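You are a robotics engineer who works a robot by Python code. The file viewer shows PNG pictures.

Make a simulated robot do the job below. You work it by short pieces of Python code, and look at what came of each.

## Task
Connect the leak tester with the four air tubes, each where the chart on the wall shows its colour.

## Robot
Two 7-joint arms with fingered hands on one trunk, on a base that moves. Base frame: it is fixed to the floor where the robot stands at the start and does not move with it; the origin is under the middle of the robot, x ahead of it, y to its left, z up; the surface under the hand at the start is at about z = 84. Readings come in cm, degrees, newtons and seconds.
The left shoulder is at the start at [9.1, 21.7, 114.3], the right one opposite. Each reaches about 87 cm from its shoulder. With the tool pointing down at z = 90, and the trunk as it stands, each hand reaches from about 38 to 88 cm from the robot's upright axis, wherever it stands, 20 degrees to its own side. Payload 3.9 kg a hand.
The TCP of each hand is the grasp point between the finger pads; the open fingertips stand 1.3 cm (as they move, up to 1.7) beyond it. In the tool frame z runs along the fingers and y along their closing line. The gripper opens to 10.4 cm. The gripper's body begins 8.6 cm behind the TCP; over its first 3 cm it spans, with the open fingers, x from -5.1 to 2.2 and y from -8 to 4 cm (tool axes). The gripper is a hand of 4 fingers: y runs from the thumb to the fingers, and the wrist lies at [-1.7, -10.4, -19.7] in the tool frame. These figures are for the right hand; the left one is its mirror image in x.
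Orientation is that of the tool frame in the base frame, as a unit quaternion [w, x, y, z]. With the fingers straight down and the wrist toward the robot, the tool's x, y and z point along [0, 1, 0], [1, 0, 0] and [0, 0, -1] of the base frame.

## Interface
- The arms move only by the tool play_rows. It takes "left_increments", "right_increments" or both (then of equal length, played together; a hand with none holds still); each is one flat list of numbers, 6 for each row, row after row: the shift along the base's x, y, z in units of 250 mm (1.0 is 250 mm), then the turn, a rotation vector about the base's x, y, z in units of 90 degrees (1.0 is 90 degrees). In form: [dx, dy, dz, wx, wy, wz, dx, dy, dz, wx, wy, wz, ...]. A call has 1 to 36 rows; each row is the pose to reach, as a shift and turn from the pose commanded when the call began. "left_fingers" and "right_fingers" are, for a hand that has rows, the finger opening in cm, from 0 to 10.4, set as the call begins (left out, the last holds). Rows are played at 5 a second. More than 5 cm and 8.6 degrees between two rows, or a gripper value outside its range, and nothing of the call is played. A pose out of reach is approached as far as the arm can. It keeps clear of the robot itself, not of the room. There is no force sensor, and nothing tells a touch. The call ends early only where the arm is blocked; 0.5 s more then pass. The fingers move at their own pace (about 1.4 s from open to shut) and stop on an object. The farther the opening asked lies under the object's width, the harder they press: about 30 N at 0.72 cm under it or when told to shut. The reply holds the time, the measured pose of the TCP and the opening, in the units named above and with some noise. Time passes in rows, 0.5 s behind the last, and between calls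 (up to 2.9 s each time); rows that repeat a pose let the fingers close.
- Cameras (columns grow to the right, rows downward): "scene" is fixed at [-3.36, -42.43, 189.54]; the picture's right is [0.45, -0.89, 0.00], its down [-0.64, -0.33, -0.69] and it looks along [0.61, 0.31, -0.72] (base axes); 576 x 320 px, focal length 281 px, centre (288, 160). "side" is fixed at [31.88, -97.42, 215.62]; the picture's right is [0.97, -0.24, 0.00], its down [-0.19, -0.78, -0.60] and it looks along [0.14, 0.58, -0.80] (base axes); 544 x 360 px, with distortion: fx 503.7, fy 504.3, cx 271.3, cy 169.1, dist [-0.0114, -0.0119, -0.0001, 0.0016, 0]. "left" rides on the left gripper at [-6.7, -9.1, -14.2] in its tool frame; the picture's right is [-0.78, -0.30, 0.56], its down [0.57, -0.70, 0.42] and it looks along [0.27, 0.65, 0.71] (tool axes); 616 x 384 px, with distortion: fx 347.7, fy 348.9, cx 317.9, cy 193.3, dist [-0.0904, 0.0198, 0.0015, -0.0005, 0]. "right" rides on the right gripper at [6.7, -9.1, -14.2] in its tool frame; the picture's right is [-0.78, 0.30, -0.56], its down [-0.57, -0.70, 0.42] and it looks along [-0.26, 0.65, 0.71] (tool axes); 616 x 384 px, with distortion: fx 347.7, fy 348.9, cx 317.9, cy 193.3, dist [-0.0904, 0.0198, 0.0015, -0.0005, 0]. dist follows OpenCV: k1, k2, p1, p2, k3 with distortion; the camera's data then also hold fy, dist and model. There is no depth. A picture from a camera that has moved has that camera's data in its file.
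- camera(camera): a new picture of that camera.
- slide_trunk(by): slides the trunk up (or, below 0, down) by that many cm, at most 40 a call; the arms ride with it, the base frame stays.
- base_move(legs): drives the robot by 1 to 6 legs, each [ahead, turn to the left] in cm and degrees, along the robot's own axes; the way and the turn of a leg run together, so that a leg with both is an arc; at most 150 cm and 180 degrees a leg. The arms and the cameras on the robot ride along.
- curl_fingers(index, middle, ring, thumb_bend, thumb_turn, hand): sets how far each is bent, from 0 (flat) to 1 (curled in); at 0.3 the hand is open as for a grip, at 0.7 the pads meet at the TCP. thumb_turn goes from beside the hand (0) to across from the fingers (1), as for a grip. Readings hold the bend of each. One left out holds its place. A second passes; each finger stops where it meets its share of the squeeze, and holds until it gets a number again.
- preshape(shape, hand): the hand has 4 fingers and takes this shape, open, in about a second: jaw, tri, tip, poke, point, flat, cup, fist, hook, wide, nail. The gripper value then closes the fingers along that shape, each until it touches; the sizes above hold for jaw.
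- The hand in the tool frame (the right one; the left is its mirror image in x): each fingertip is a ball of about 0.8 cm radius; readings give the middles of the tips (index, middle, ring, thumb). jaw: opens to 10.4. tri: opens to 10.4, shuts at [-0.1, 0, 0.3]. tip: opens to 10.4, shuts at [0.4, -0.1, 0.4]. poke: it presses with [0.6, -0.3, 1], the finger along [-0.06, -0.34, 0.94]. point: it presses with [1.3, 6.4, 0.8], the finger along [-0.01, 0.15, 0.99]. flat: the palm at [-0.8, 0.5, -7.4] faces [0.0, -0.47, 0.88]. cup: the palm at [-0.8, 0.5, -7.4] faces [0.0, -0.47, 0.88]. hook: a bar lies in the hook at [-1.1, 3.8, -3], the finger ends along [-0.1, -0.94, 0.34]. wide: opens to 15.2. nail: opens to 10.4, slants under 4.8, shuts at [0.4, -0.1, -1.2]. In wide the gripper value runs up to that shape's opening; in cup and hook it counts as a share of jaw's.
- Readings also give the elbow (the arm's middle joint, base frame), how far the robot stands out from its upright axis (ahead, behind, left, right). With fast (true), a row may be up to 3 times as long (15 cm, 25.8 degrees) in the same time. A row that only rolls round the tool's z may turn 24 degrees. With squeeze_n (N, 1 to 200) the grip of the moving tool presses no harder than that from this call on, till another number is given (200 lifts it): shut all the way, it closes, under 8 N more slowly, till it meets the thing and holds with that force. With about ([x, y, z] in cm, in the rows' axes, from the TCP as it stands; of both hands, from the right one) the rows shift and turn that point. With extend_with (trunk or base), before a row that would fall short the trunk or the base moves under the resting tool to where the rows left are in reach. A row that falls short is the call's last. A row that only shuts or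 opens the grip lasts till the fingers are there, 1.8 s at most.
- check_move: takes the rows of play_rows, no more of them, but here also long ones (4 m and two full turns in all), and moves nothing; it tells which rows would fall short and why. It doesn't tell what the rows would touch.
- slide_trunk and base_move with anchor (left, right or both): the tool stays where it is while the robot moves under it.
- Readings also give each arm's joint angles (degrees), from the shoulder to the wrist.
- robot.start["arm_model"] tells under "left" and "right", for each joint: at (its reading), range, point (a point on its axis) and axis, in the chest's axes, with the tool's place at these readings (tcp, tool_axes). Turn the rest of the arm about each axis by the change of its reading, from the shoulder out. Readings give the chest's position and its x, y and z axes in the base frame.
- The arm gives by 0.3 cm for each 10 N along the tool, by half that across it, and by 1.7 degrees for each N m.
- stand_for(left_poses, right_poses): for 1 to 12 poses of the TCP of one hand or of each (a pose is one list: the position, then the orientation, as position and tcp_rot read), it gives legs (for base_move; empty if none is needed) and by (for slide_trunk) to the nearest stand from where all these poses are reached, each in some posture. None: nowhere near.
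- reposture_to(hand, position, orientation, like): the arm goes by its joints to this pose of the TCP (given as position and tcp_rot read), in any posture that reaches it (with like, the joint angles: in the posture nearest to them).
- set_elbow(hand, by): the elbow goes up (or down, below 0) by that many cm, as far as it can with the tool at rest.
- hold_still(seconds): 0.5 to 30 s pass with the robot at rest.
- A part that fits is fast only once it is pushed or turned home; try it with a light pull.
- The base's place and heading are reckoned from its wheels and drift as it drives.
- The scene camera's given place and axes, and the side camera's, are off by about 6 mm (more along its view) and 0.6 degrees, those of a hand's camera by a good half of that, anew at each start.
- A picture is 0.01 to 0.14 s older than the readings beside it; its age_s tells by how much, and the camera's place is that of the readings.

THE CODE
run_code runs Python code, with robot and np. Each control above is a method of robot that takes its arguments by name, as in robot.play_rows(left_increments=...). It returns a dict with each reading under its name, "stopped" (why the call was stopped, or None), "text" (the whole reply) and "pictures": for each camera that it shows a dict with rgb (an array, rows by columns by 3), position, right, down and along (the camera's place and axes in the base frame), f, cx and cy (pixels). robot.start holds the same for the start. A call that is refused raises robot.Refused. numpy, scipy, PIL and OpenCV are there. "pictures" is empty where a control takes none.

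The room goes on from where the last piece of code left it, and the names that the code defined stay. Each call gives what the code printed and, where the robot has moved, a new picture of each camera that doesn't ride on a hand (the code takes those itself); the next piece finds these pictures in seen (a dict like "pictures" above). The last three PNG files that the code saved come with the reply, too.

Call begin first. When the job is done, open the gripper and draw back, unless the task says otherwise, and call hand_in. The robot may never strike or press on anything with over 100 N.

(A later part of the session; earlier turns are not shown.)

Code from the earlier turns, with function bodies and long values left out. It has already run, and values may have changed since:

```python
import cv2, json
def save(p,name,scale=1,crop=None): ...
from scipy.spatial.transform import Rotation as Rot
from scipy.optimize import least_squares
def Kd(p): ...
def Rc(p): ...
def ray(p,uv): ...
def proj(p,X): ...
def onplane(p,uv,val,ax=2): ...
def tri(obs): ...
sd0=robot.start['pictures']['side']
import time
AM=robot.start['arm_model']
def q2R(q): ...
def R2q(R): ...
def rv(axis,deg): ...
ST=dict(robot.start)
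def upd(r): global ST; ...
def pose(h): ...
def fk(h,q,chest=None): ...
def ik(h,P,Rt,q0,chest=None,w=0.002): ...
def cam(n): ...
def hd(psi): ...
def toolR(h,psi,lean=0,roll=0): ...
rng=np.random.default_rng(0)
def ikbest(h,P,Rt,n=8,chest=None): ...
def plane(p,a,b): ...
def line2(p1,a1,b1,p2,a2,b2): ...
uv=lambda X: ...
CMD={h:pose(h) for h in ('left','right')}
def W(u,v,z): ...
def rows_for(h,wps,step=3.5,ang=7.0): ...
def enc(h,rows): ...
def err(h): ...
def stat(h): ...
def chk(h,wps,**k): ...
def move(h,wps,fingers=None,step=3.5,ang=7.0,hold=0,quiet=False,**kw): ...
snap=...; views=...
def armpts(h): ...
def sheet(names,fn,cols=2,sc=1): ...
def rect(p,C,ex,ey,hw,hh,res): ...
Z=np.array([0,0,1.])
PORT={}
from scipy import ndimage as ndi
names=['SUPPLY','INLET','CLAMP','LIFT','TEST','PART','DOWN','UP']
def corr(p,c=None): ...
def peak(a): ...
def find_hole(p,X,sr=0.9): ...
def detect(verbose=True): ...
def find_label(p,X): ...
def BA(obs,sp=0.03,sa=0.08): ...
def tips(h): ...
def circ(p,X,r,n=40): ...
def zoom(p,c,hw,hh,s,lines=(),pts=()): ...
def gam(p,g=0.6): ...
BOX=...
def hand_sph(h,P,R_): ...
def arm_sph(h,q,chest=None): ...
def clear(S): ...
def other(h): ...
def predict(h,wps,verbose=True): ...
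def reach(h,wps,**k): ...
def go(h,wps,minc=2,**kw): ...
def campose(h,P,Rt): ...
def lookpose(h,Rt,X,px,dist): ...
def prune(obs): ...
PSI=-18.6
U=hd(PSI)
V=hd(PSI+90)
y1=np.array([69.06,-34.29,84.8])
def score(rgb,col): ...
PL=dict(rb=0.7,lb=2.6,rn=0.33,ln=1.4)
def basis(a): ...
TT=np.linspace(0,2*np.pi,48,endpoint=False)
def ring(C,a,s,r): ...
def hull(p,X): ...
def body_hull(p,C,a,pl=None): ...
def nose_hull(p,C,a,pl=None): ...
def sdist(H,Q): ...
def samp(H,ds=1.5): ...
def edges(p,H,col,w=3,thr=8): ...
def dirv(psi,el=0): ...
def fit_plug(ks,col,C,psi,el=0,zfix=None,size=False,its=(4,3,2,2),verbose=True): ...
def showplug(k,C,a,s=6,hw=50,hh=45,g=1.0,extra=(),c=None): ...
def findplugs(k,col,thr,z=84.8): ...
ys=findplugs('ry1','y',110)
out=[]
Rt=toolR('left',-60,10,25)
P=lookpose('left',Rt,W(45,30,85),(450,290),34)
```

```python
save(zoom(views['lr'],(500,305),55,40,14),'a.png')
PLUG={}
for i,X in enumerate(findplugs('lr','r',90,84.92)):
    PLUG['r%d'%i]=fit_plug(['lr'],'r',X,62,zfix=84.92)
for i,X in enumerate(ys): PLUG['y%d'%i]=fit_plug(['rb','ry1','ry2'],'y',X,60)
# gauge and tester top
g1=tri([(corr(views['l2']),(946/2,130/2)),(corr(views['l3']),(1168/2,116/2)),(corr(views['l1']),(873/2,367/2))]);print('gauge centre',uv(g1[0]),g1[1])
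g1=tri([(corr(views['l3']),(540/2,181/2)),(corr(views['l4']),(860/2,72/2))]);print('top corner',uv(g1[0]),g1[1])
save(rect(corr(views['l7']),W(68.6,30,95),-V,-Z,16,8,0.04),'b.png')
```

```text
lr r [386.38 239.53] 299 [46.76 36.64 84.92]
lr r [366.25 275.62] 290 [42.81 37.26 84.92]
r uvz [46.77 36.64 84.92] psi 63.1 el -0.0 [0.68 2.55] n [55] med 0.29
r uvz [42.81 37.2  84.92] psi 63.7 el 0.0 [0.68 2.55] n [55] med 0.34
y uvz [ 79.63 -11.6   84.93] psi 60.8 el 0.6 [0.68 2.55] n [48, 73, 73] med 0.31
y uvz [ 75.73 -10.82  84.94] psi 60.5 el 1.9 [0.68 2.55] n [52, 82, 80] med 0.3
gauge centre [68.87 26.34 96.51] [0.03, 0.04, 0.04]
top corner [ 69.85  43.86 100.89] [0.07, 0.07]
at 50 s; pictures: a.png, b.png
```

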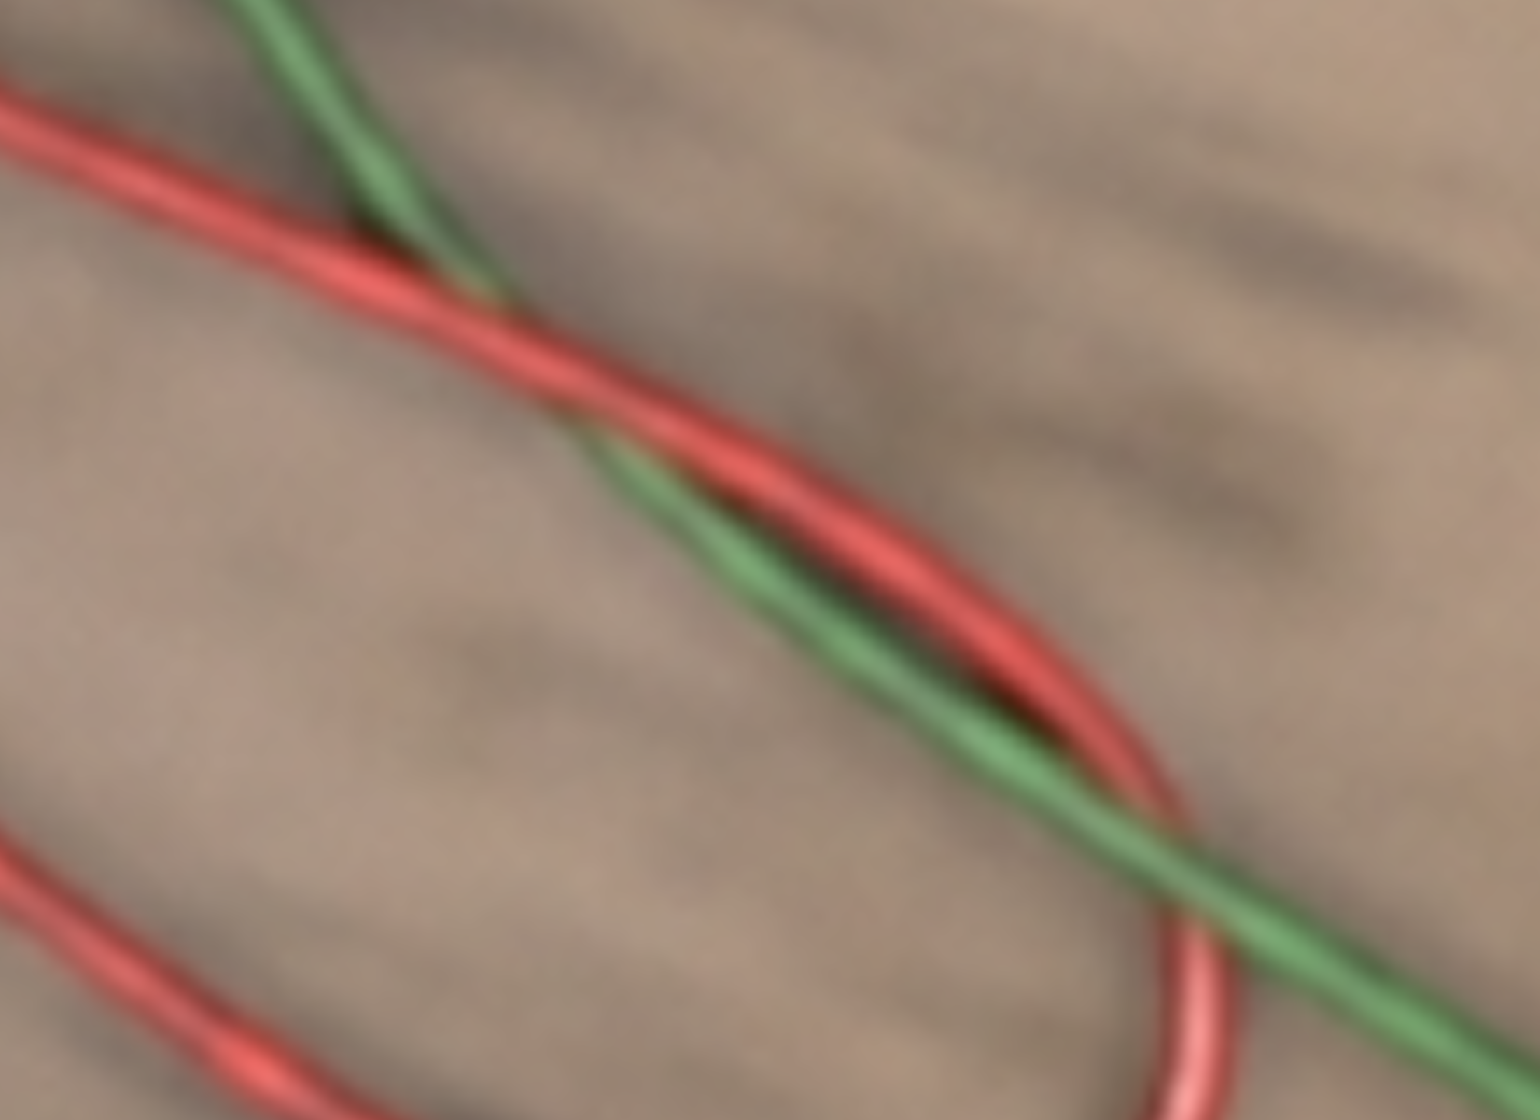

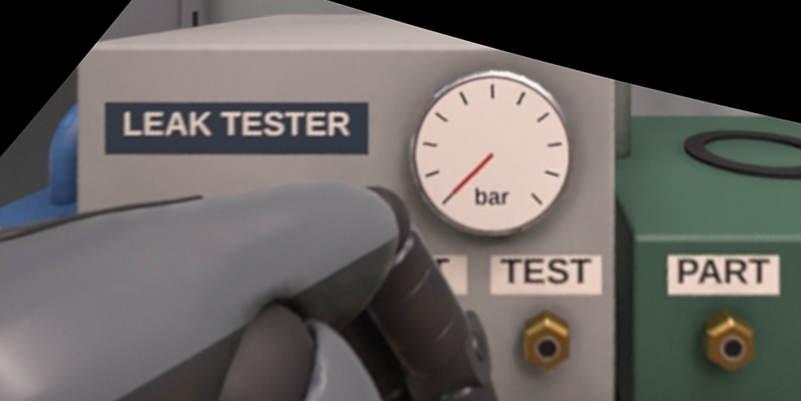

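```python
BOX.update({'table':((33,-70,0),(95,49.3,84.2)),'tester':((69.65,21.3,84),(90,44,101)),'gauge':((68.7,23.1,93.3),(71,29.6,99.8)),'fix':((69.65,0,84),(90,20.5,93.2)),'sup':((69.65,44,84),(78,50,94))})
for n,a,b in [('g0',(188,521),(176,549)),('g1',(235,540),(221,566)),('b0',(341,845),(372,862)),('b1',(308,889),(337,907))]:
    A=onplane(sd0,np.array(a)/4+[170,60],84.9);B=onplane(sd0,np.array(b)/4+[170,60],84.9);d=B-A
    PLUG[n]=(A,np.degrees(np.arctan2(d[1],d[0])),0);print(n,A,uv(A),PLUG[n][1])
def fastfk(h):
    m=AM[h];ax=np.array(m['axis']);ax/=np.linalg.norm(ax,axis=1)[:,None]
    K=[np.array([[0,-a[2],a[1]],[a[2],0,-a[0]],[-a[1],a[0],0]]) for a in ax]
    return ax,np.array(m['point']),K,[k@k for k in K],np.array(m['at']),np.array(m['tcp']),np.array(m['tool_axes']).T,np.array(m['range'])
FF={h:fastfk(h) for h in AM}
def fkj(h,q):
    ax,pt,K,K2,at,tcp,TA,rg=FF[h];Rr=np.eye(3);t=np.zeros(3);A=np.zeros((7,3));Pp=np.zeros((7,3));d=np.radians(q-at)
    for i in range(7):
        Pp[i]=Rr@pt[i]+t;A[i]=Rr@ax[i];Rr=Rr@(np.eye(3)+np.sin(d[i])*K[i]+(1-np.cos(d[i]))*K2[i]);t=Pp[i]-Rr@pt[i]
    p=Rr@tcp+t;return p,Rr@TA,np.vstack([np.cross(A,p-Pp).T,20*A.T])
def ikf(h,P,Rt,q0,cz=None,cen=0.0,it=40):
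    c=np.array(ST['chest position'],float)
    if cz is not None: c[2]=cz
    rg=FF[h][7];mid=rg.mean(1);half=(rg[:,1]-rg[:,0])/2;q=np.array(q0,float);Pl=P-c
    for k in range(it):
        p,R_,J=fkj(h,q);e=np.r_[Pl-p,20*cv2.Rodrigues(Rt@R_.T)[0][:,0]];en=np.linalg.norm(e)
        if en<0.01 and (cen==0 or k>25): break
        fr=np.ones(7)
        for _ in range(2):
            Jf=J*fr;Ji=Jf.T@np.linalg.inv(Jf@Jf.T+(0.5+0.5*en)*np.eye(6));dq=np.degrees(Ji@e)
            if cen and k<it-10: dq+=(np.eye(7)-Ji@Jf)@(-cen*fr*((q-mid)/half)**5*100/half*40)
            bad=((q>=rg[:,1]-1e-6)&(dq>0))|((q<=rg[:,0]+1e-6)&(dq<0))
            if not bad.any(): break
            fr[bad]=0
        q=np.clip(q+dq*min(1,20/np.abs(dq).max()),rg[:,0],rg[:,1])
    return q,en
def margin(h,q): rg=FF[h][7];return np.minimum(q-rg[:,0],rg[:,1]-q).min()
def sols(h,P,Rt,cz=None,n=14):
    rg=FF[h][7];out={}
    c=np.array(ST['chest position'],float)
    if cz is not None: c[2]=cz
    for i in range(n):
        q0=np.array([70,50,-60,80,0,0,0.])+rng.normal(size=7)*[20,20,30,15,0,0,0]
        q0[4:]=[[60,-80,80],[-90,80,-60],[60,-80,-40],[-90,80,60]][i%4]
        q,e=ikf(h,P,Rt,np.clip(q0,rg[:,0],rg[:,1]),cz,cen=1,it=60)
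        if e<0.1:
            k='F' if q[5]>0 else 'N';m=margin(h,q);cl=clear(arm_sph(h,q,c))[0]
            if cl>1 and (k not in out or m>out[k][0]): out[k]=(round(m),q.round().astype(int).tolist(),cl)
    return out
t=time.time()
for n in ['r0','g0','g1','b0','y1']:
    C,psi,_=PLUG[n]
    for h in ['left','right']:
        for cz in (113,125):
            print(n,h,cz,sols(h,C,toolR(h,psi,15,10),cz,8))
for n in ['SUPPLY','CLAMP','TEST','PART','DOWN','UP']:
    for h in ['left','right']:
        for cz in (105,115):
            print(n,h,cz,sols(h,PORT[n]-U*1.3,toolR(h,PSI,15,15),cz,8))
print(time.time()-t)
```

```text
g0 [36.36 -7.3  84.9 ] [36.79  4.68 84.9 ] -119.9887770540687
g1 [39.61 -9.93 84.9 ] [40.7   3.23 84.9 ] -125.51404860898539
b0 [ 42.   -36.92  84.9 ] [ 51.58 -21.6   84.9 ] -44.09452753551308
b1 [ 39.05 -39.6   84.9 ] [ 49.64 -25.08  84.9 ] -46.714792563065195
r0 left 113 {'F': (21, [94, 44, -109, 69, -73, 94, 16], 7.8), 'N': (21, [94, 46, -102, 92, 106, -94, -142], 7.6)}
r0 left 125 {'N': (26, [79, 38, -101, 81, 95, -89, -143], 8.0), 'F': (27, [79, 35, -104, 57, -83, 88, 15], 8.4)}
r0 right 113 {'N': (33, [81, 10, -84, 81, 50, -81, 126], 10.5), 'F': (32, [99, 9, -95, 61, -104, 65, -68], 10.5)}
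r0 right 125 {'N': (23, [63, 0, -82, 65, 32, -74, 121], 10.5), 'F': (22, [85, -1, -97, 48, -115, 59, -68], 10.6)}
g0 left 113 {'N': (8, [49, 42, -71, 136, 38, -75, 75], 10.5), 'F': (25, [84, 48, -87, 119, -115, 51, -106], 10.3)}
g0 left 125 {'N': (22, [28, 34, -72, 122, 21, -68, 62], 10.5), 'F': (32, [71, 40, -92, 110, -132, 46, -104], 10.5)}
g0 right 113 {'N': (24, [80, 52, -82, 120, 116, -81, -66], 10.5), 'F': (38, [86, 51, -98, 100, -59, 77, 92], 10.5)}
g0 right 125 {'N': (34, [66, 44, -87, 110, 101, -76, -70], 10.5), 'F': (41, [69, 42, -95, 89, -72, 74, 89], 10.5)}
g1 left 113 {'N': (18, [49, 35, -67, 126, 44, -75, 64], 10.5), 'F': (35, [85, 44, -88, 109, -107, 47, -120], 9.5)}
g1 left 125 {'N': (30, [36, 30, -72, 114, 30, -64, 57], 10.5), 'F': (44, [78, 35, -97, 99, -120, 37, -115], 9.8)}
g1 right 113 {'N': (29, [78, 56, -81, 115, 117, -82, -68], 10.5), 'F': (35, [83, 54, -95, 96, -59, 80, 90], 10.5)}
g1 right 125 {'F': (41, [70, 45, -96, 84, -68, 74, 86], 10.5), 'N': (38, [65, 47, -84, 106, 103, -77, -72], 10.5)}
b0 left 113 {}
b0 left 125 {}
b0 right 113 {'F': (23, [79, 91, -96, 114, -101, 92, 1], 10.5), 'N': (8, [78, 93, -99, 136, 76, -93, -160], 10.5)}
b0 right 125 {'F': (34, [66, 78, -97, 104, -110, 81, 7], 10.5), 'N': (18, [64, 80, -103, 124, 64, -83, -154], 10.5)}
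y1 left 113 {}
y1 left 125 {}
y1 right 113 {'N': (55, [54, 70, -63, 89, 64, -54, 73], 10.0), 'F': (41, [68, 72, -79, 67, -91, 46, -131], 10.0)}
y1 right 125 {'N': (68, [46, 59, -65, 76, 55, -44, 74], 10.0), 'F': (38, [57, 60, -77, 55, -94, 36, -134], 10.0)}
SUPPLY left 105 {}
SUPPLY left 115 {}
SUPPLY right 105 {}
SUPPLY right 115 {}
CLAMP left 105 {'N': (32, [92, 37, -86, 66, 76, -83, 127], 3.3), 'F': (36, [97, 34, -92, 41, -94, 79, -74], 3.3)}
CLAMP left 115 {'N': (32, [75, 30, -72, 62, 56, -83, 126], 3.3), 'F': (37, [88, 30, -91, 39, -99, 72, -71], 3.3)}
CLAMP right 105 {}
CLAMP right 115 {}
TEST left 105 {'N': (29, [98, 27, -89, 67, 80, -86, 138], 3.3), 'F': (33, [102, 24, -96, 42, -90, 82, -64], 3.3)}
TEST left 115 {'N': (27, [78, 21, -74, 63, 57, -88, 137], 3.3), 'F': (38, [93, 20, -95, 40, -97, 75, -61], 3.3)}
TEST right 105 {}
TEST right 115 {}
PART left 105 {'N': (29, [103, 18, -93, 62, 86, -86, 142], 6.2), 'F': (31, [104, 15, -95, 37, -90, 84, -60], 6.2)}
PART left 115 {'N': (28, [85, 13, -82, 59, 65, -87, 143], 6.2), 'F': (32, [95, 10, -94, 34, -97, 78, -57], 6.2)}
PART right 105 {'N': (4, [109, 23, -107, 62, 106, -90, 168], 3.4), 'F': (20, [104, 22, -103, 37, -81, 95, -33], 3.4)}
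PART right 115 {'N': (4, [63, -7, -18, 45, -3, -111, 144], 3.4), 'F': (26, [94, 17, -99, 35, -89, 89, -30], 3.4)}
DOWN left 105 {'N': (28, [105, 8, -93, 54, 88, -87, 144], 8.5), 'F': (24, [106, 4, -94, 26, -89, 87, -60], 8.5)}
DOWN left 115 {'N': (26, [89, 3, -84, 50, 69, -87, 145], 8.5), 'F': (21, [96, -1, -92, 23, -98, 80, -57], 8.5)}
DOWN right 105 {'N': (1, [111, 37, -109, 79, 104, -87, 171], 6.1), 'F': (23, [106, 36, -105, 55, -81, 92, -29], 6.1)}
DOWN right 115 {'N': (0, [75, 33, -73, 76, 65, -103, 172], 6.1), 'F': (29, [95, 32, -102, 54, -89, 86, -25], 6.1)}
UP left 105 {'N': (16, [106, -7, -90, 36, 87, -90, 141], 8.5)}
UP left 115 {'N': (9, [95, -14, -91, 28, 79, -83, 141], 8.5)}
UP right 105 {'N': (0, [89, 50, -81, 91, 81, -103, 172], 8.5), 'F': (25, [105, 48, -104, 68, -85, 90, -29], 8.5)}
UP right 115 {'N': (0, [71, 44, -72, 88, 65, -103, 172], 8.5), 'F': (31, [94, 44, -102, 66, -92, 84, -24], 8.5)}
5.763796091079712
at 50 s; pictures: none, as the robot has not moved
```

```python
def trunk(by):
    z0=ST['chest position'][2];r=upd(robot.slide_trunk(by=by))
    for h in CMD: CMD[h]=pose(h)
    print('chest',z0,'->',ST['chest position'][2])
def jpath(h,q1,q0=None):
    q0=np.array(ST[h+'_joint angles']) if q0 is None else q0;o=other(h);So=hand_sph(o,*pose(o))+arm_sph(o,ST[o+'_joint angles'])
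    Co=np.array([c for c,r in So]);ro=np.array([r for c,r in So]);worst=(99,);mo=99;Ps=[]
    for t in np.linspace(0,1,21):
        q=q0+(np.array(q1)-q0)*t;P,R_,_=fk(h,q);S=hand_sph(h,P,R_)+arm_sph(h,q);c=clear(S);Ps.append(uv(P))
        if c[0]<worst[0]: worst=c
        for c_,r_ in S: mo=min(mo,(np.linalg.norm(Co-c_,axis=1)-ro-r_).min())
    print(h,'joint path clear',worst,'other',round(mo,1));print(np.array(Ps)[::4].round().tolist())
    return worst[0],mo
go('right',[(W(70,-22,100),CMD['right'][1]),(W(60,-28,104),toolR('right',60,10,10))])
go('left',[(W(48,25,104),toolR('left',-50,15,15))])
trunk(7)
Pl,Rl=W(46,24,108),toolR('left',0,15,15)
s=sols('left',Pl,Rl);print(s);ql=s['F'][1];jpath('left',ql)
Pr,Rr=W(58,-22,108),toolR('right',0,15,15)
s=sols('right',Pr,Rr);print(s);qr=s['F'][1];jpath('right',qr)
```

```text
right clear (7.7, 'bridge', [70.0, -10.0, 111.0]) other arm 44.1 ikerr 0.04 q [ 77. 123. -76. 124.  94. -60.  57.]
right uvz [ 59.88 -27.98 103.94] err uvz [-0.12  0.02 -0.06] rot [ 0.22 -0.29 -0.15] w 1.58 q [76, 124, -75, 124, 94, -59, 57] elb [ 19. -45. 126.] chestz 113.91
left clear (6.5, 'rack', [34.0, 38.0, 122.0]) other arm 35.8 ikerr 0.03 q [  70.   60.  -51.  126.   70. -101.  121.]
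left uvz [ 47.96  25.07 104.27] err uvz [-0.04  0.07  0.27] rot [ 0.49  0.13 -0.07] w 1.54 q [68, 59, -49, 126, 68, -103, 121] elb [ 17.  48. 114.] chestz 113.91
chest 113.91 -> 120.92
{'F': (26, [118, 54, -104, 101, -81, 89, -20], 13.9)}
left joint path clear (10.6, 'rack', [26.0, 39.0, 125.0]) other 15.2
[[48.0, 25.0, 111.0], [59.0, 17.0, 122.0], [58.0, 6.0, 131.0], [51.0, -2.0, 126.0], [46.0, 4.0, 113.0], [46.0, 24.0, 108.0]]
{'N': (12, [12, 118, -11, 132, 87, -79, 140], 22.5), 'F': (30, [68, 110, -63, 114, -97, 85, -60], 22.5)}
right joint path clear (11.2, 'shelf', [66.0, -15.0, 137.0]) other 20.4
[[60.0, -28.0, 111.0], [71.0, -25.0, 123.0], [70.0, -15.0, 132.0], [63.0, -5.0, 129.0], [57.0, -7.0, 116.0], [58.0, -22.0, 108.0]]
at 54 s; pictures: scene, side
```

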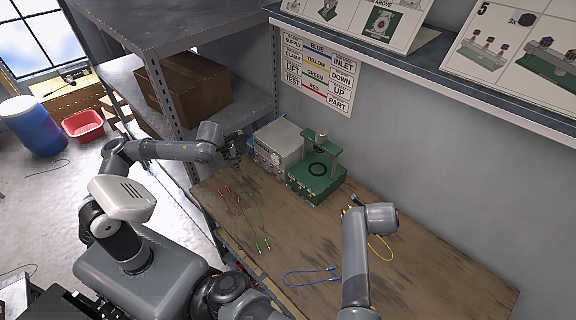

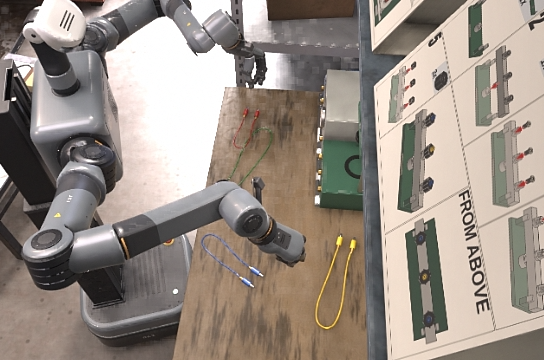

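```python
def repost(h,P,Rt,q):
    try:
        r=upd(robot.reposture_to(hand=h,position=[float(x) for x in P],orientation=R2q(Rt),like=[float(x) for x in q]))
    except robot.Refused as e:
        print('refused',e);return False
    CMD[h]=(np.array(P,float),Rt);stat(h)
    if np.linalg.norm(err(h)[0])>1: CMD[h]=pose(h)
    return True
repost('left',Pl,Rl,ql)
```

```text
left uvz [ 45.95  24.02 108.01] err uvz [-0.05  0.02  0.01] rot [-0.29 -0.05 -0.05] w 1.54 q [116, 55, -102, 102, -82, 89, -20] elb [ 19.  41. 138.] chestz 120.84
at 59 s; pictures: scene, side
```

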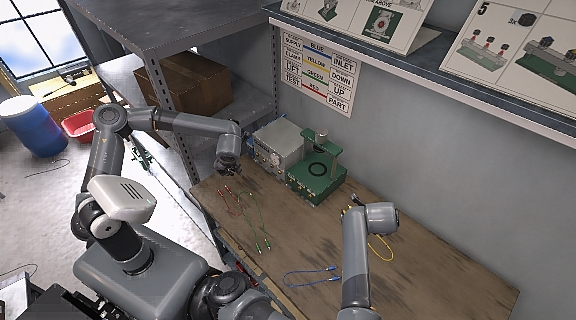

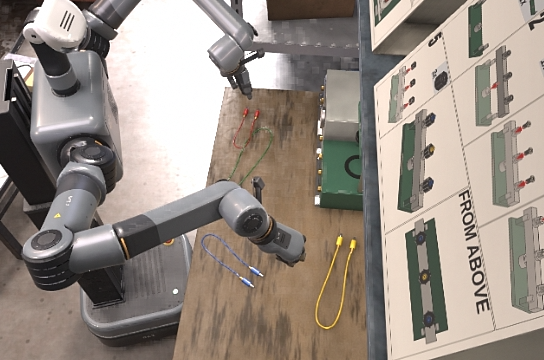

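```python
def predict(h,wps,verbose=True,ret=False):
    q=np.array(ST[h+'_joint angles']);worst=(99,);mo=99;me=0
    o=other(h);So=hand_sph(o,*pose(o))+arm_sph(o,ST[o+'_joint angles'])
    Co=np.array([c for c,r in So]);ro=np.array([r for c,r in So])
    for P,Rt in rows_for(h,wps,5,12):
        q,e=ikf(h,P,Rt,q);me=max(me,e)
        S=hand_sph(h,P,Rt)+arm_sph(h,q);c=clear(S)
        if c[0]<worst[0]: worst=c
        for c_,r_ in S: mo=min(mo,(np.linalg.norm(Co-c_,axis=1)-ro-r_).min())
    if verbose: print(h,'clear',worst,'other arm',round(mo,1),'ikerr',round(me,2),'q',q.round())
    return worst[0],mo,me
def clear(S):
    X=np.array([c for c,r in S])@np.array([U,V,Z]).T;r=np.array([r for c,r in S]);best=(99,None)
    for n,(lo,hi) in BOX.items():
        d=np.linalg.norm(np.maximum(0,np.maximum(np.array(lo)-X,X-np.array(hi))),axis=1)-r;i=d.argmin()
        if d[i]<best[0]: best=(round(float(d[i]),1),n,X[i].round().tolist())
    return best
def camtool(h):
    p=corr(views[h[0]+'1']);P0,R0=p['tcp'];return R0.T@(np.array(p['position'])-P0),R0.T@Rc(p)
def observe(h,X,az,el,dist,n=400,avoid=None,daz=12,dele=8,minc=3):
    # camera stands at azimuth az (deg from +U toward +V) and elevation el as seen from X
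    pc,Rct=camtool(h);K,_=Kd(views[h[0]+'1']);q0=np.array(ST[h+'_joint angles']);o=other(h)
    So=hand_sph(o,*pose(o))+arm_sph(o,ST[o+'_joint angles'])+(avoid or [])
    Co=np.array([c for c,r in So]);ro=np.array([r for c,r in So]);res=[]
    for i in range(n):
        a=az+rng.uniform(-1,1)*daz;e=el+rng.uniform(-1,1)*dele;d=dist*rng.uniform(0.9,1.2)
        w=dirv(PSI+a,e);cpos=X+w*d
        px=np.array([rng.uniform(90,250),rng.uniform(70,310)]) if rng.random()<0.8 else np.array([rng.uniform(250,350),rng.uniform(50,90)])
        if h=='left': px[0]=630-px[0]
        vc=np.r_[(px-K[:2,2])/K[0,0],1];vc/=np.linalg.norm(vc)
        R0=Rot.align_vectors([-w],[vc])[0].as_matrix();Rcam=rv(w,rng.uniform(0,360))@R0
        Rt=Rcam@Rct.T;P=cpos-Rt@pc
        S=hand_sph(h,P,Rt)
        if clear(S)[0]<minc: continue
        q,er=ikf(h,P,Rt,q0)
        if er>0.05: continue
        S+=arm_sph(h,q);c=clear(S)[0];mo=min((np.linalg.norm(Co-c_,axis=1)-ro-r_).min() for c_,r_ in S)
        if c<minc or mo<4: continue
        cost=np.abs(q-q0).max()/60+abs(a-az)/15+abs(e-el)/10+(d/dist-1)*4-min(margin(h,q),20)/10-min(c,6)/6
        res.append((cost,P,Rt,q,a,e,d,px))
    res.sort(key=lambda r:r[0])
    for r in res[:3]: print('obs cost %.1f'%r[0],uv(r[1]).round(),r[3].round(),'az %.0f el %.0f d %.0f'%r[4:7],r[7].round())
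    return res
def goobs(h,res,via=(),k=6):
    for r in res[:k]:
        wp=list(via)+[(r[1],r[2])];c,mo,e=predict(h,wp)
        if c>=2 and mo>=2 and e<0.3 and reach(h,wp): return move(h,wp,hold=2)
    print('no observer pose');return False
go('left',[(W(55,22,93),toolR('left',PSI,0,10))],hold=2)
res=observe('right',pose('left')[0]+Z*2,-90,12,24,n=1500)
goobs('right',res);p=corr(snap('ro1','right'))
T=tips('left')
save(zoom(gam(p),proj(p,pose('left')[0]+Z*4),130,130,4,[(circ(p,T[i],0.8),(255,0,0)) for i in range(4)]),'a.png')
save(rect(gam(p),pose('left')[0]+V*3,U,-Z,10,12,0.025),'b.png')
```

```text
left clear (7.7, 'table', [55.0, 22.0, 93.0]) other arm 31.0 ikerr 0.01 q [ 101.   28. -107.   67.  -86.   83.  -53.]
left uvz [54.97 22.12 92.98] err uvz [-0.03  0.12 -0.02] rot [ 0.1   0.11 -0.13] w 1.54 q [100, 29, -106, 67, -87, 83, -53] elb [ 28.  34. 128.] chestz 120.84
obs cost -1.5 [45. 14. 94.] [ 60.  73. -82. 123. 135. -18. 120.] az -90 el 15 d 23 [ 96. 206.]
obs cost -1.3 [47. 16. 98.] [ 56.  72. -76. 124. 146.  -6. 111.] az -92 el 19 d 23 [204. 155.]
obs cost -1.1 [45. 16. 96.] [ 62.  72. -84. 126. 134. -10. 124.] az -93 el 17 d 22 [126. 179.]
right clear (3.7, 'table', [46.0, 7.0, 90.0]) other arm 8.1 ikerr 0.01 q [ 60.  73. -82. 123. 134. -18. 121.]
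right uvz [44.77 14.37 94.31] err uvz [-0.09  0.12  0.14] rot [ 0.01 -0.07  0.43] w 1.58 q [60, 73, -82, 123, 135, -18, 120] elb [ 39. -35. 120.] chestz 121.03
at 65 s; pictures: scene, side, a.png, b.png
```

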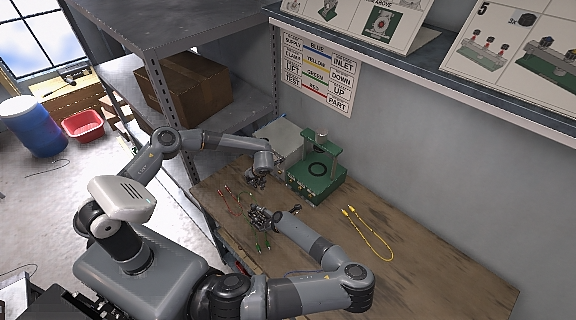

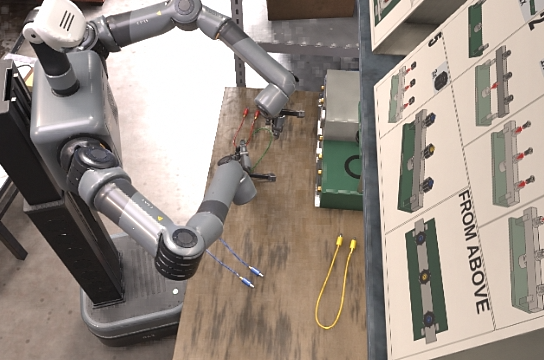

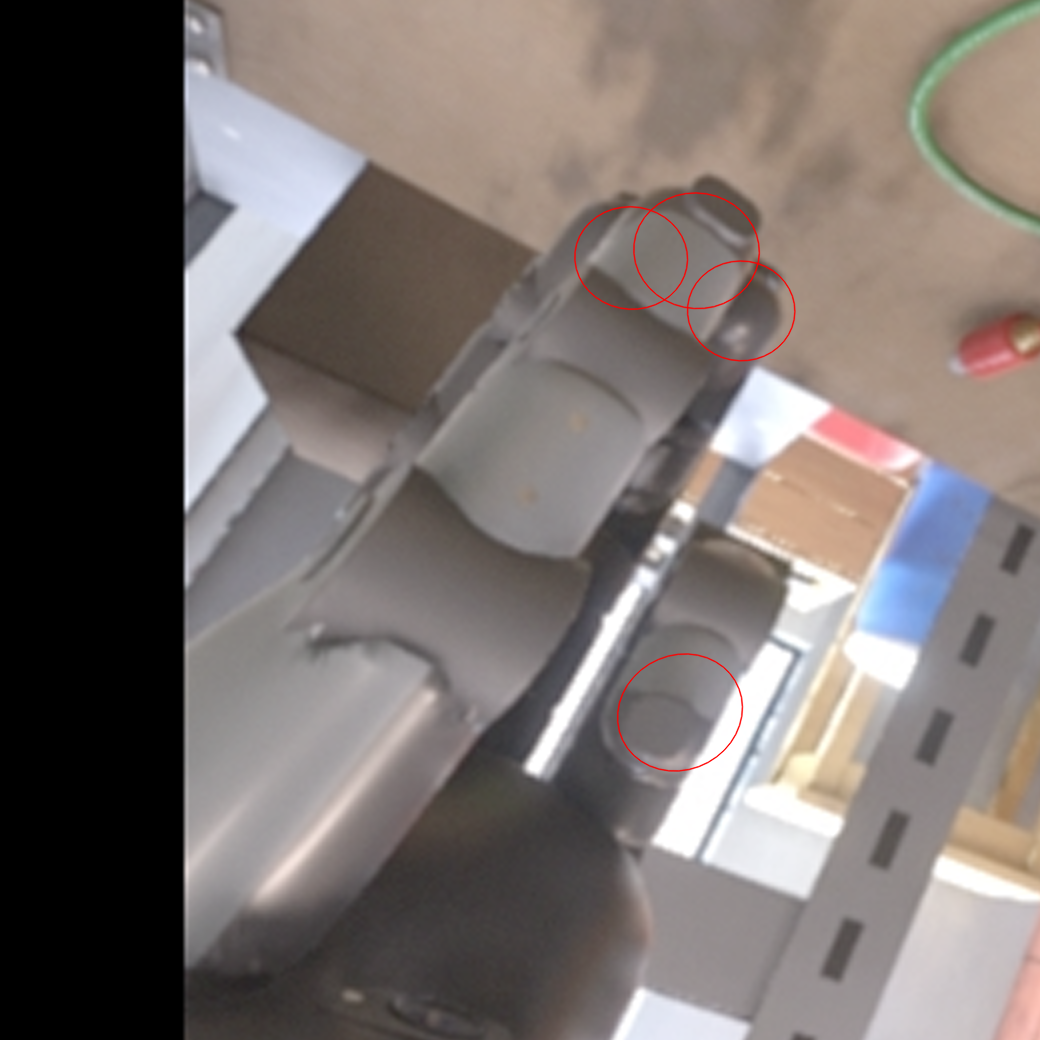

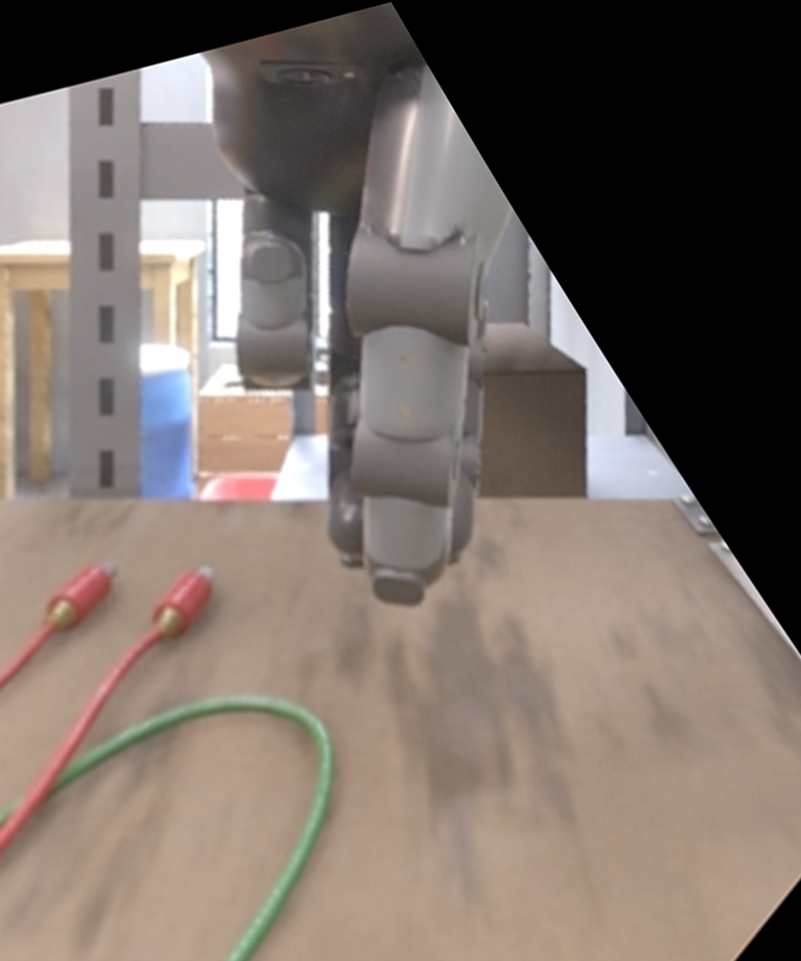

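```python
TZ=84.22;CZ=84.92
def grasp_pose(h,C,psi,lean=12,roll=8,along=0.0,gap=0.05,rev=False):
    s=1 if h=='right' else -1
    Rt=toolR(h,psi+(180 if rev else 0),lean,roll);a=hd(psi+(180 if rev else 0));b=np.cross(Z,a)
    T=np.array([[0.75*s,1.45,0.37],[-1.07*s,1.5,0.42],[0.03*s,-1.5,0.24]])@Rt.T
    mid=(T[0]+T[1])/4+T[2]/2
    P=C-b*(mid@b)-a*along;P[2]=TZ+0.8+gap-T[:,2].min()
    return P,Rt
def tipc(k,h,col=(255,0,0)):
    p=corr(views[k]);T=tips(h);return [(circ(p,T[i],0.8),col) for i in (0,1,3)]
C,psi,_=PLUG['r0'];P,Rt=grasp_pose('left',C,psi)
go('left',[(W(52,28,95),toolR('left',20,12,8)),(P+Z*4,Rt)],fingers=2.3,hold=3)
snap('a','left');snap('b','right');print(ST['left_fingertips'])
PLUG['r0']=fit_plug(['lr','a','b'],'r',C,psi)
fit_plug(['a'],'r',C,psi,zfix=CZ)
C,psi,el=PLUG['r0']
save(np.hstack([showplug(k,C,dirv(psi,el),5,70,70,0.7,tipc(k,'left',(0,255,0))) for k in 'ab']),'a.png')
```

```text
left clear (4.6, 'table', [47.0, 37.0, 90.0]) other arm 8.5 ikerr 0.0 q [  91.   41. -110.   65.  -72.   93.   12.]
left uvz [46.79 36.73 89.92] err uvz [0.07 0.09 0.01] rot [ 0.11 -0.02  0.11] w 2.23 q [91, 42, -109, 65, -73, 93, 13] elb [ 25.  41. 125.] chestz 121.03
[[-0.96, 1.89, 0.38], [1.18, 1.89, 0.38], [3.04, -0.71, -5.36], [0.09, -2.01, 0.33]]
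r uvz [46.79 36.56 84.57] psi 64.0 el -5.8 [0.68 2.55] n [54, 44, 24] med 0.38
r uvz [46.91 36.47 84.92] psi 63.8 el -0.0 [0.68 2.55] n [42] med 0.3
at 68 s; pictures: scene, side, a.png
```

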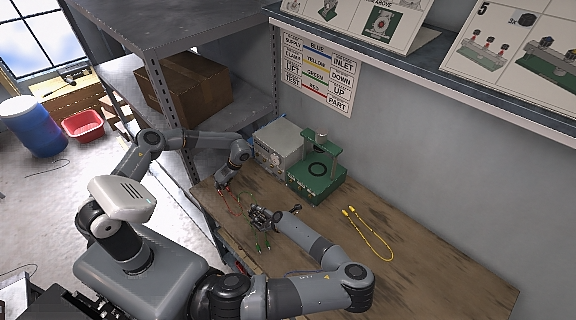

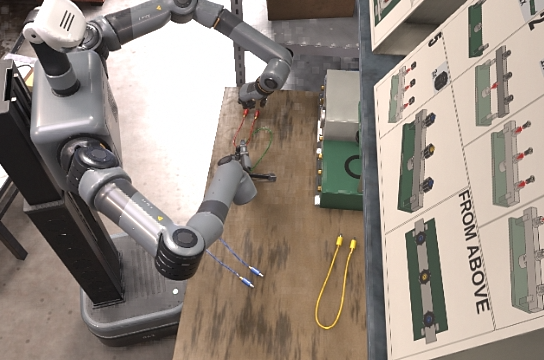

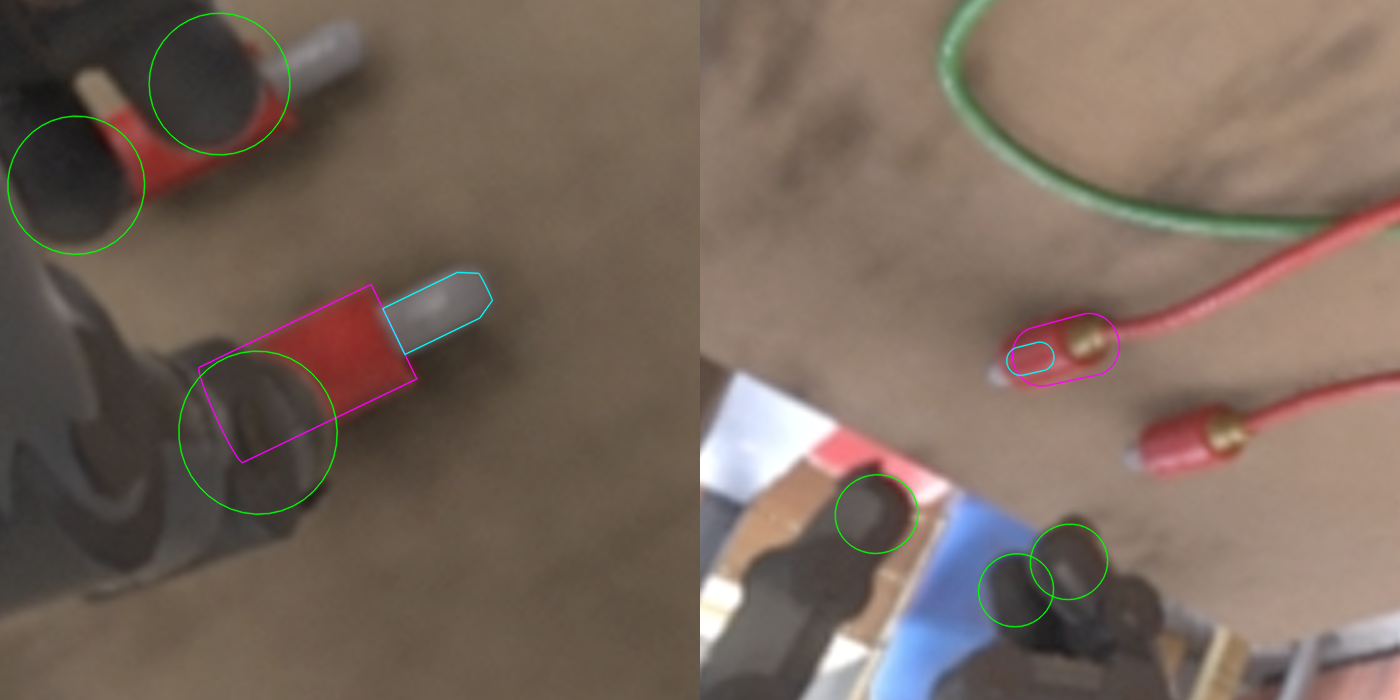

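```python
C,psi,el=fit_plug(['a'],'r',C,psi,zfix=84.87)
P,Rt=grasp_pose('left',C,psi)
for dz in (1.0,0.4,0.2,0.0):
    move('left',[(P+Z*dz,Rt)],step=1.0,hold=2);print(ST['left_fingertips'],tips('left')[:,2])
snap('a','left');snap('b','right')
C2,psi2,_=fit_plug(['a'],'r',C,psi,zfix=84.87)
save(np.hstack([showplug(k,C,dirv(psi,0),8,50,50,0.7,tipc(k,'left',(0,255,0))) for k in 'ab']),'a.png')
```

```text
r uvz [46.89 36.47 84.87] psi 63.7 el -0.0 [0.68 2.55] n [42] med 0.28
left uvz [46.73 36.44 86.89] err uvz [-0.1  -0.04 -0.02] rot [ 0.   -0.15 -0.09] w 2.23 q [88, 39, -110, 62, -73, 91, 13] elb [ 25.  40. 124.] chestz 121.03
[[-0.96, 1.89, 0.38], [1.18, 1.89, 0.38], [3.04, -0.71, -5.36], [0.09, -2.01, 0.33]] [86.45 86.01 91.55 86.84]
left uvz [46.79 36.57 86.34] err uvz [-0.04  0.09  0.03] rot [-0.07 -0.24 -0.11] w 2.23 q [90, 39, -113, 62, -70, 90, 12] elb [ 26.  40. 123.] chestz 120.03
[[-0.96, 1.89, 0.38], [1.18, 1.89, 0.38], [3.04, -0.71, -5.36], [0.09, -2.01, 0.33]] [85.9  85.46 91.01 86.29]
left uvz [46.69 36.46 86.27] err uvz [-0.14 -0.02  0.16] rot [-0.01  0.01 -0.08] w 2.28 q [90, 38, -113, 62, -70, 90, 12] elb [ 26.  40. 123.] chestz 120.03
[[-0.96, 1.89, 0.38], [1.18, 1.89, 0.38], [3.04, -0.71, -5.36], [0.09, -2.01, 0.33]] [85.84 85.4  90.94 86.21]
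left uvz [46.9  36.34 86.12] err uvz [ 0.07 -0.14  0.21] rot [ 0.05  0.11 -0.12] w 2.35 q [90, 38, -113, 62, -70, 90, 12] elb [ 26.  40. 123.] chestz 119.93
[[-0.96, 1.89, 0.38], [1.06, 1.78, 0.37], [3.04, -0.71, -5.36], [0.09, -2.01, 0.33]] [85.69 85.3  90.78 86.06]
r uvz [47.03 36.55 84.87] psi 63.6 el -0.0 [0.68 2.55] n [74] med 0.27
at 73 s; pictures: scene, side, a.png
```

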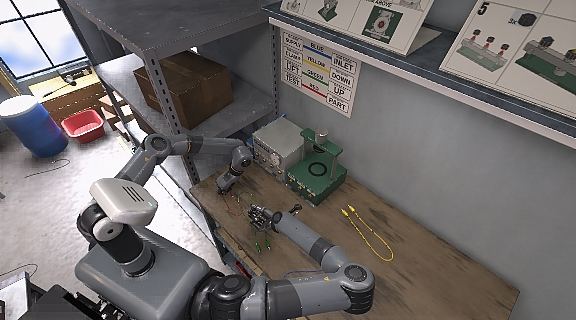

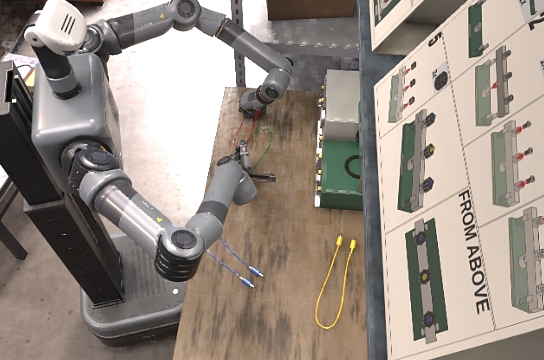

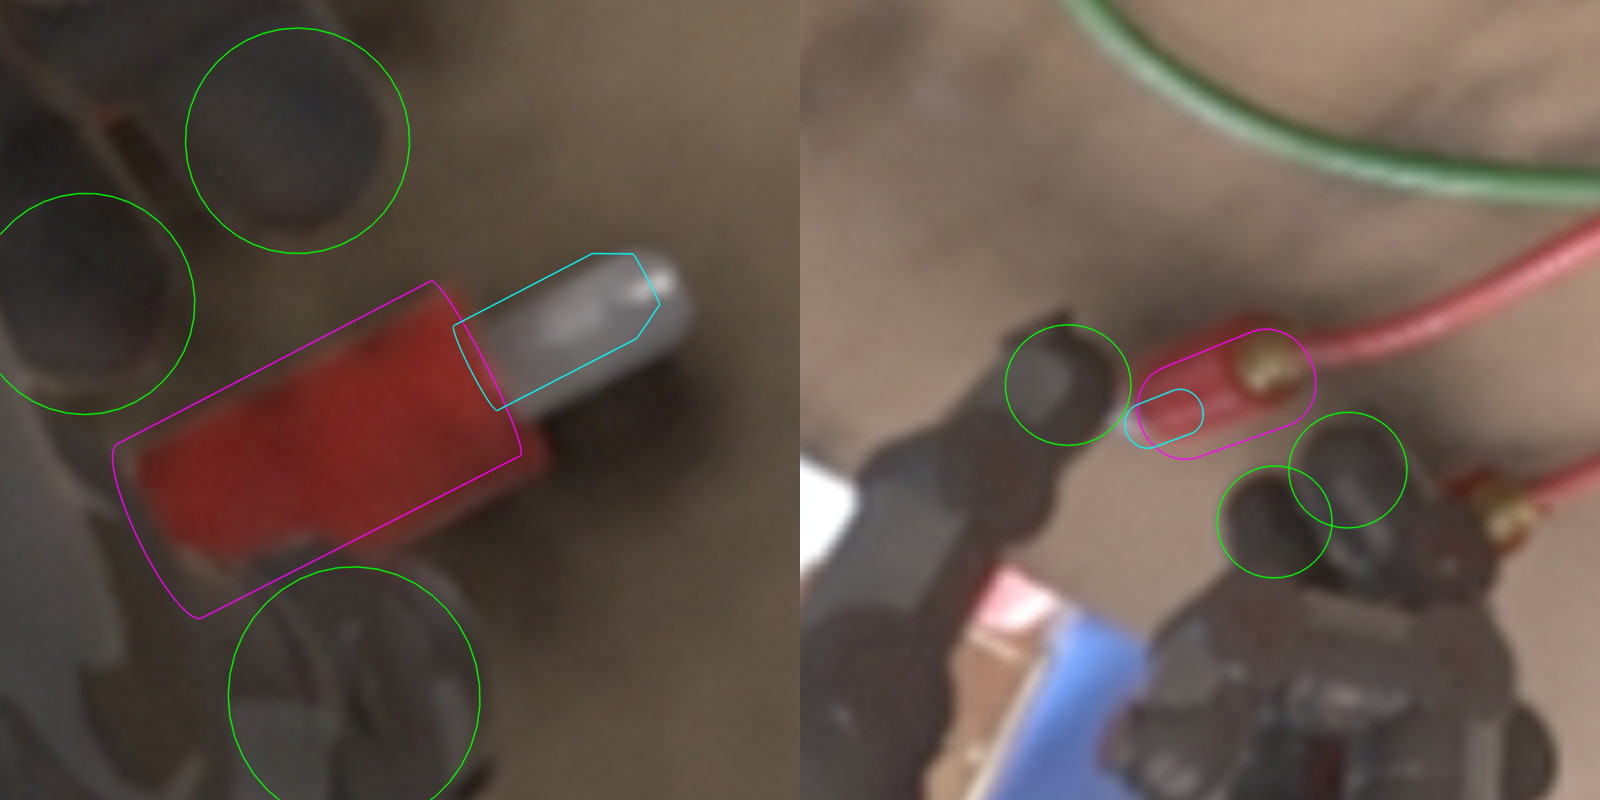

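```python
move('left',[(P+Z*2,Rt)],step=1.0,hold=1)
snap('a','left')
C,psi,_=fit_plug(['a'],'r',C,psi,zfix=84.87)
P,Rt=grasp_pose('left',C,psi,roll=-7)
go('left',[(P+Z*1.5,Rt)],hold=1,minc=0)
for dz in (0.7,0.45,0.3,0.15,0.0):
    move('left',[(P+Z*dz,Rt)],step=1.0,hold=2);print(ST['left_fingertips'],tips('left')[:,2])
    if err('left')[0][2]>0.14: break
snap('a','left');snap('b','right')
C2,psi2,_=fit_plug(['a'],'r',C,psi,zfix=84.87)
save(np.hstack([showplug(k,C,dirv(psi,0),8,50,50,0.7,tipc(k,'left',(0,255,0))) for k in 'ab']),'a.png')
```

```text
left uvz [46.84 36.43 87.95] err uvz [ 0.01 -0.05  0.04] rot [ 0.01 -0.13 -0.25] w 2.35 q [91, 40, -112, 64, -70, 91, 12] elb [ 25.  41. 124.] chestz 119.93
r uvz [47.04 36.38 84.87] psi 63.9 el -0.0 [0.68 2.55] n [59] med 0.21
left clear (1.7, 'table', [47.0, 36.0, 88.0]) other arm 13.4 ikerr 0.01 q [  87.   24. -116.   38.  -67.  108.    0.]
left uvz [47.09 36.41 86.99] err uvz [ 0.01  0.03 -0.03] rot [0.   0.02 0.28] w 2.35 q [86, 24, -116, 38, -67, 108, 0] elb [ 28.  35. 119.] chestz 120.06
left uvz [47.17 36.44 86.3 ] err uvz [0.1  0.06 0.08] rot [ 0.   -0.14  0.2 ] w 2.35 q [86, 24, -116, 37, -67, 107, 0] elb [ 28.  35. 119.] chestz 120.06
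[[-0.96, 1.89, 0.38], [1.05, 2.06, 0.35], [3.04, -0.71, -5.36], [0.09, -2.01, 0.33]] [86.36 85.99 90.79 85.72]
left uvz [47.02 36.55 85.97] err uvz [-0.05  0.17  0.  ] rot [ 0.   -0.14  0.2 ] w 2.35 q [85, 24, -116, 36, -68, 107, 0] elb [ 29.  34. 119.] chestz 120.06
[[-0.96, 1.89, 0.38], [1.05, 2.06, 0.35], [3.04, -0.71, -5.36], [0.09, -2.01, 0.33]] [86.03 85.66 90.46 85.39]
left uvz [47.17 36.47 85.88] err uvz [0.1  0.09 0.06] rot [ 0.   -0.14  0.2 ] w 2.35 q [85, 23, -116, 36, -68, 107, 0] elb [ 29.  34. 118.] chestz 120.06
[[-0.96, 1.89, 0.38], [1.05, 2.06, 0.35], [3.04, -0.71, -5.36], [0.09, -2.01, 0.33]] [85.94 85.57 90.37 85.3 ]
left uvz [47.21 36.42 85.67] err uvz [0.14 0.04 0.  ] rot [ 0.   -0.14  0.2 ] w 2.35 q [85, 23, -116, 36, -68, 107, 0] elb [ 28.  34. 118.] chestz 120.06
[[-0.96, 1.89, 0.38], [1.05, 2.06, 0.35], [3.04, -0.71, -5.36], [0.09, -2.01, 0.33]] [85.73 85.36 90.16 85.09]
left uvz [47.14 36.26 85.58] err uvz [ 0.07 -0.12  0.06] rot [-0.07 -0.22  0.2 ] w 2.36 q [85, 23, -116, 36, -68, 107, 0] elb [ 28.  34. 118.] chestz 120.07
[[-0.96, 1.89, 0.38], [1.05, 2.06, 0.35], [3.04, -0.71, -5.36], [-0.03, -2.04, 0.3]] [85.63 85.27 90.08 85.05]
r uvz [46.97 36.42 84.87] psi 63.1 el -0.0 [0.68 2.55] n [77] med 0.16
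at 78 s; pictures: scene, side, a.png
```

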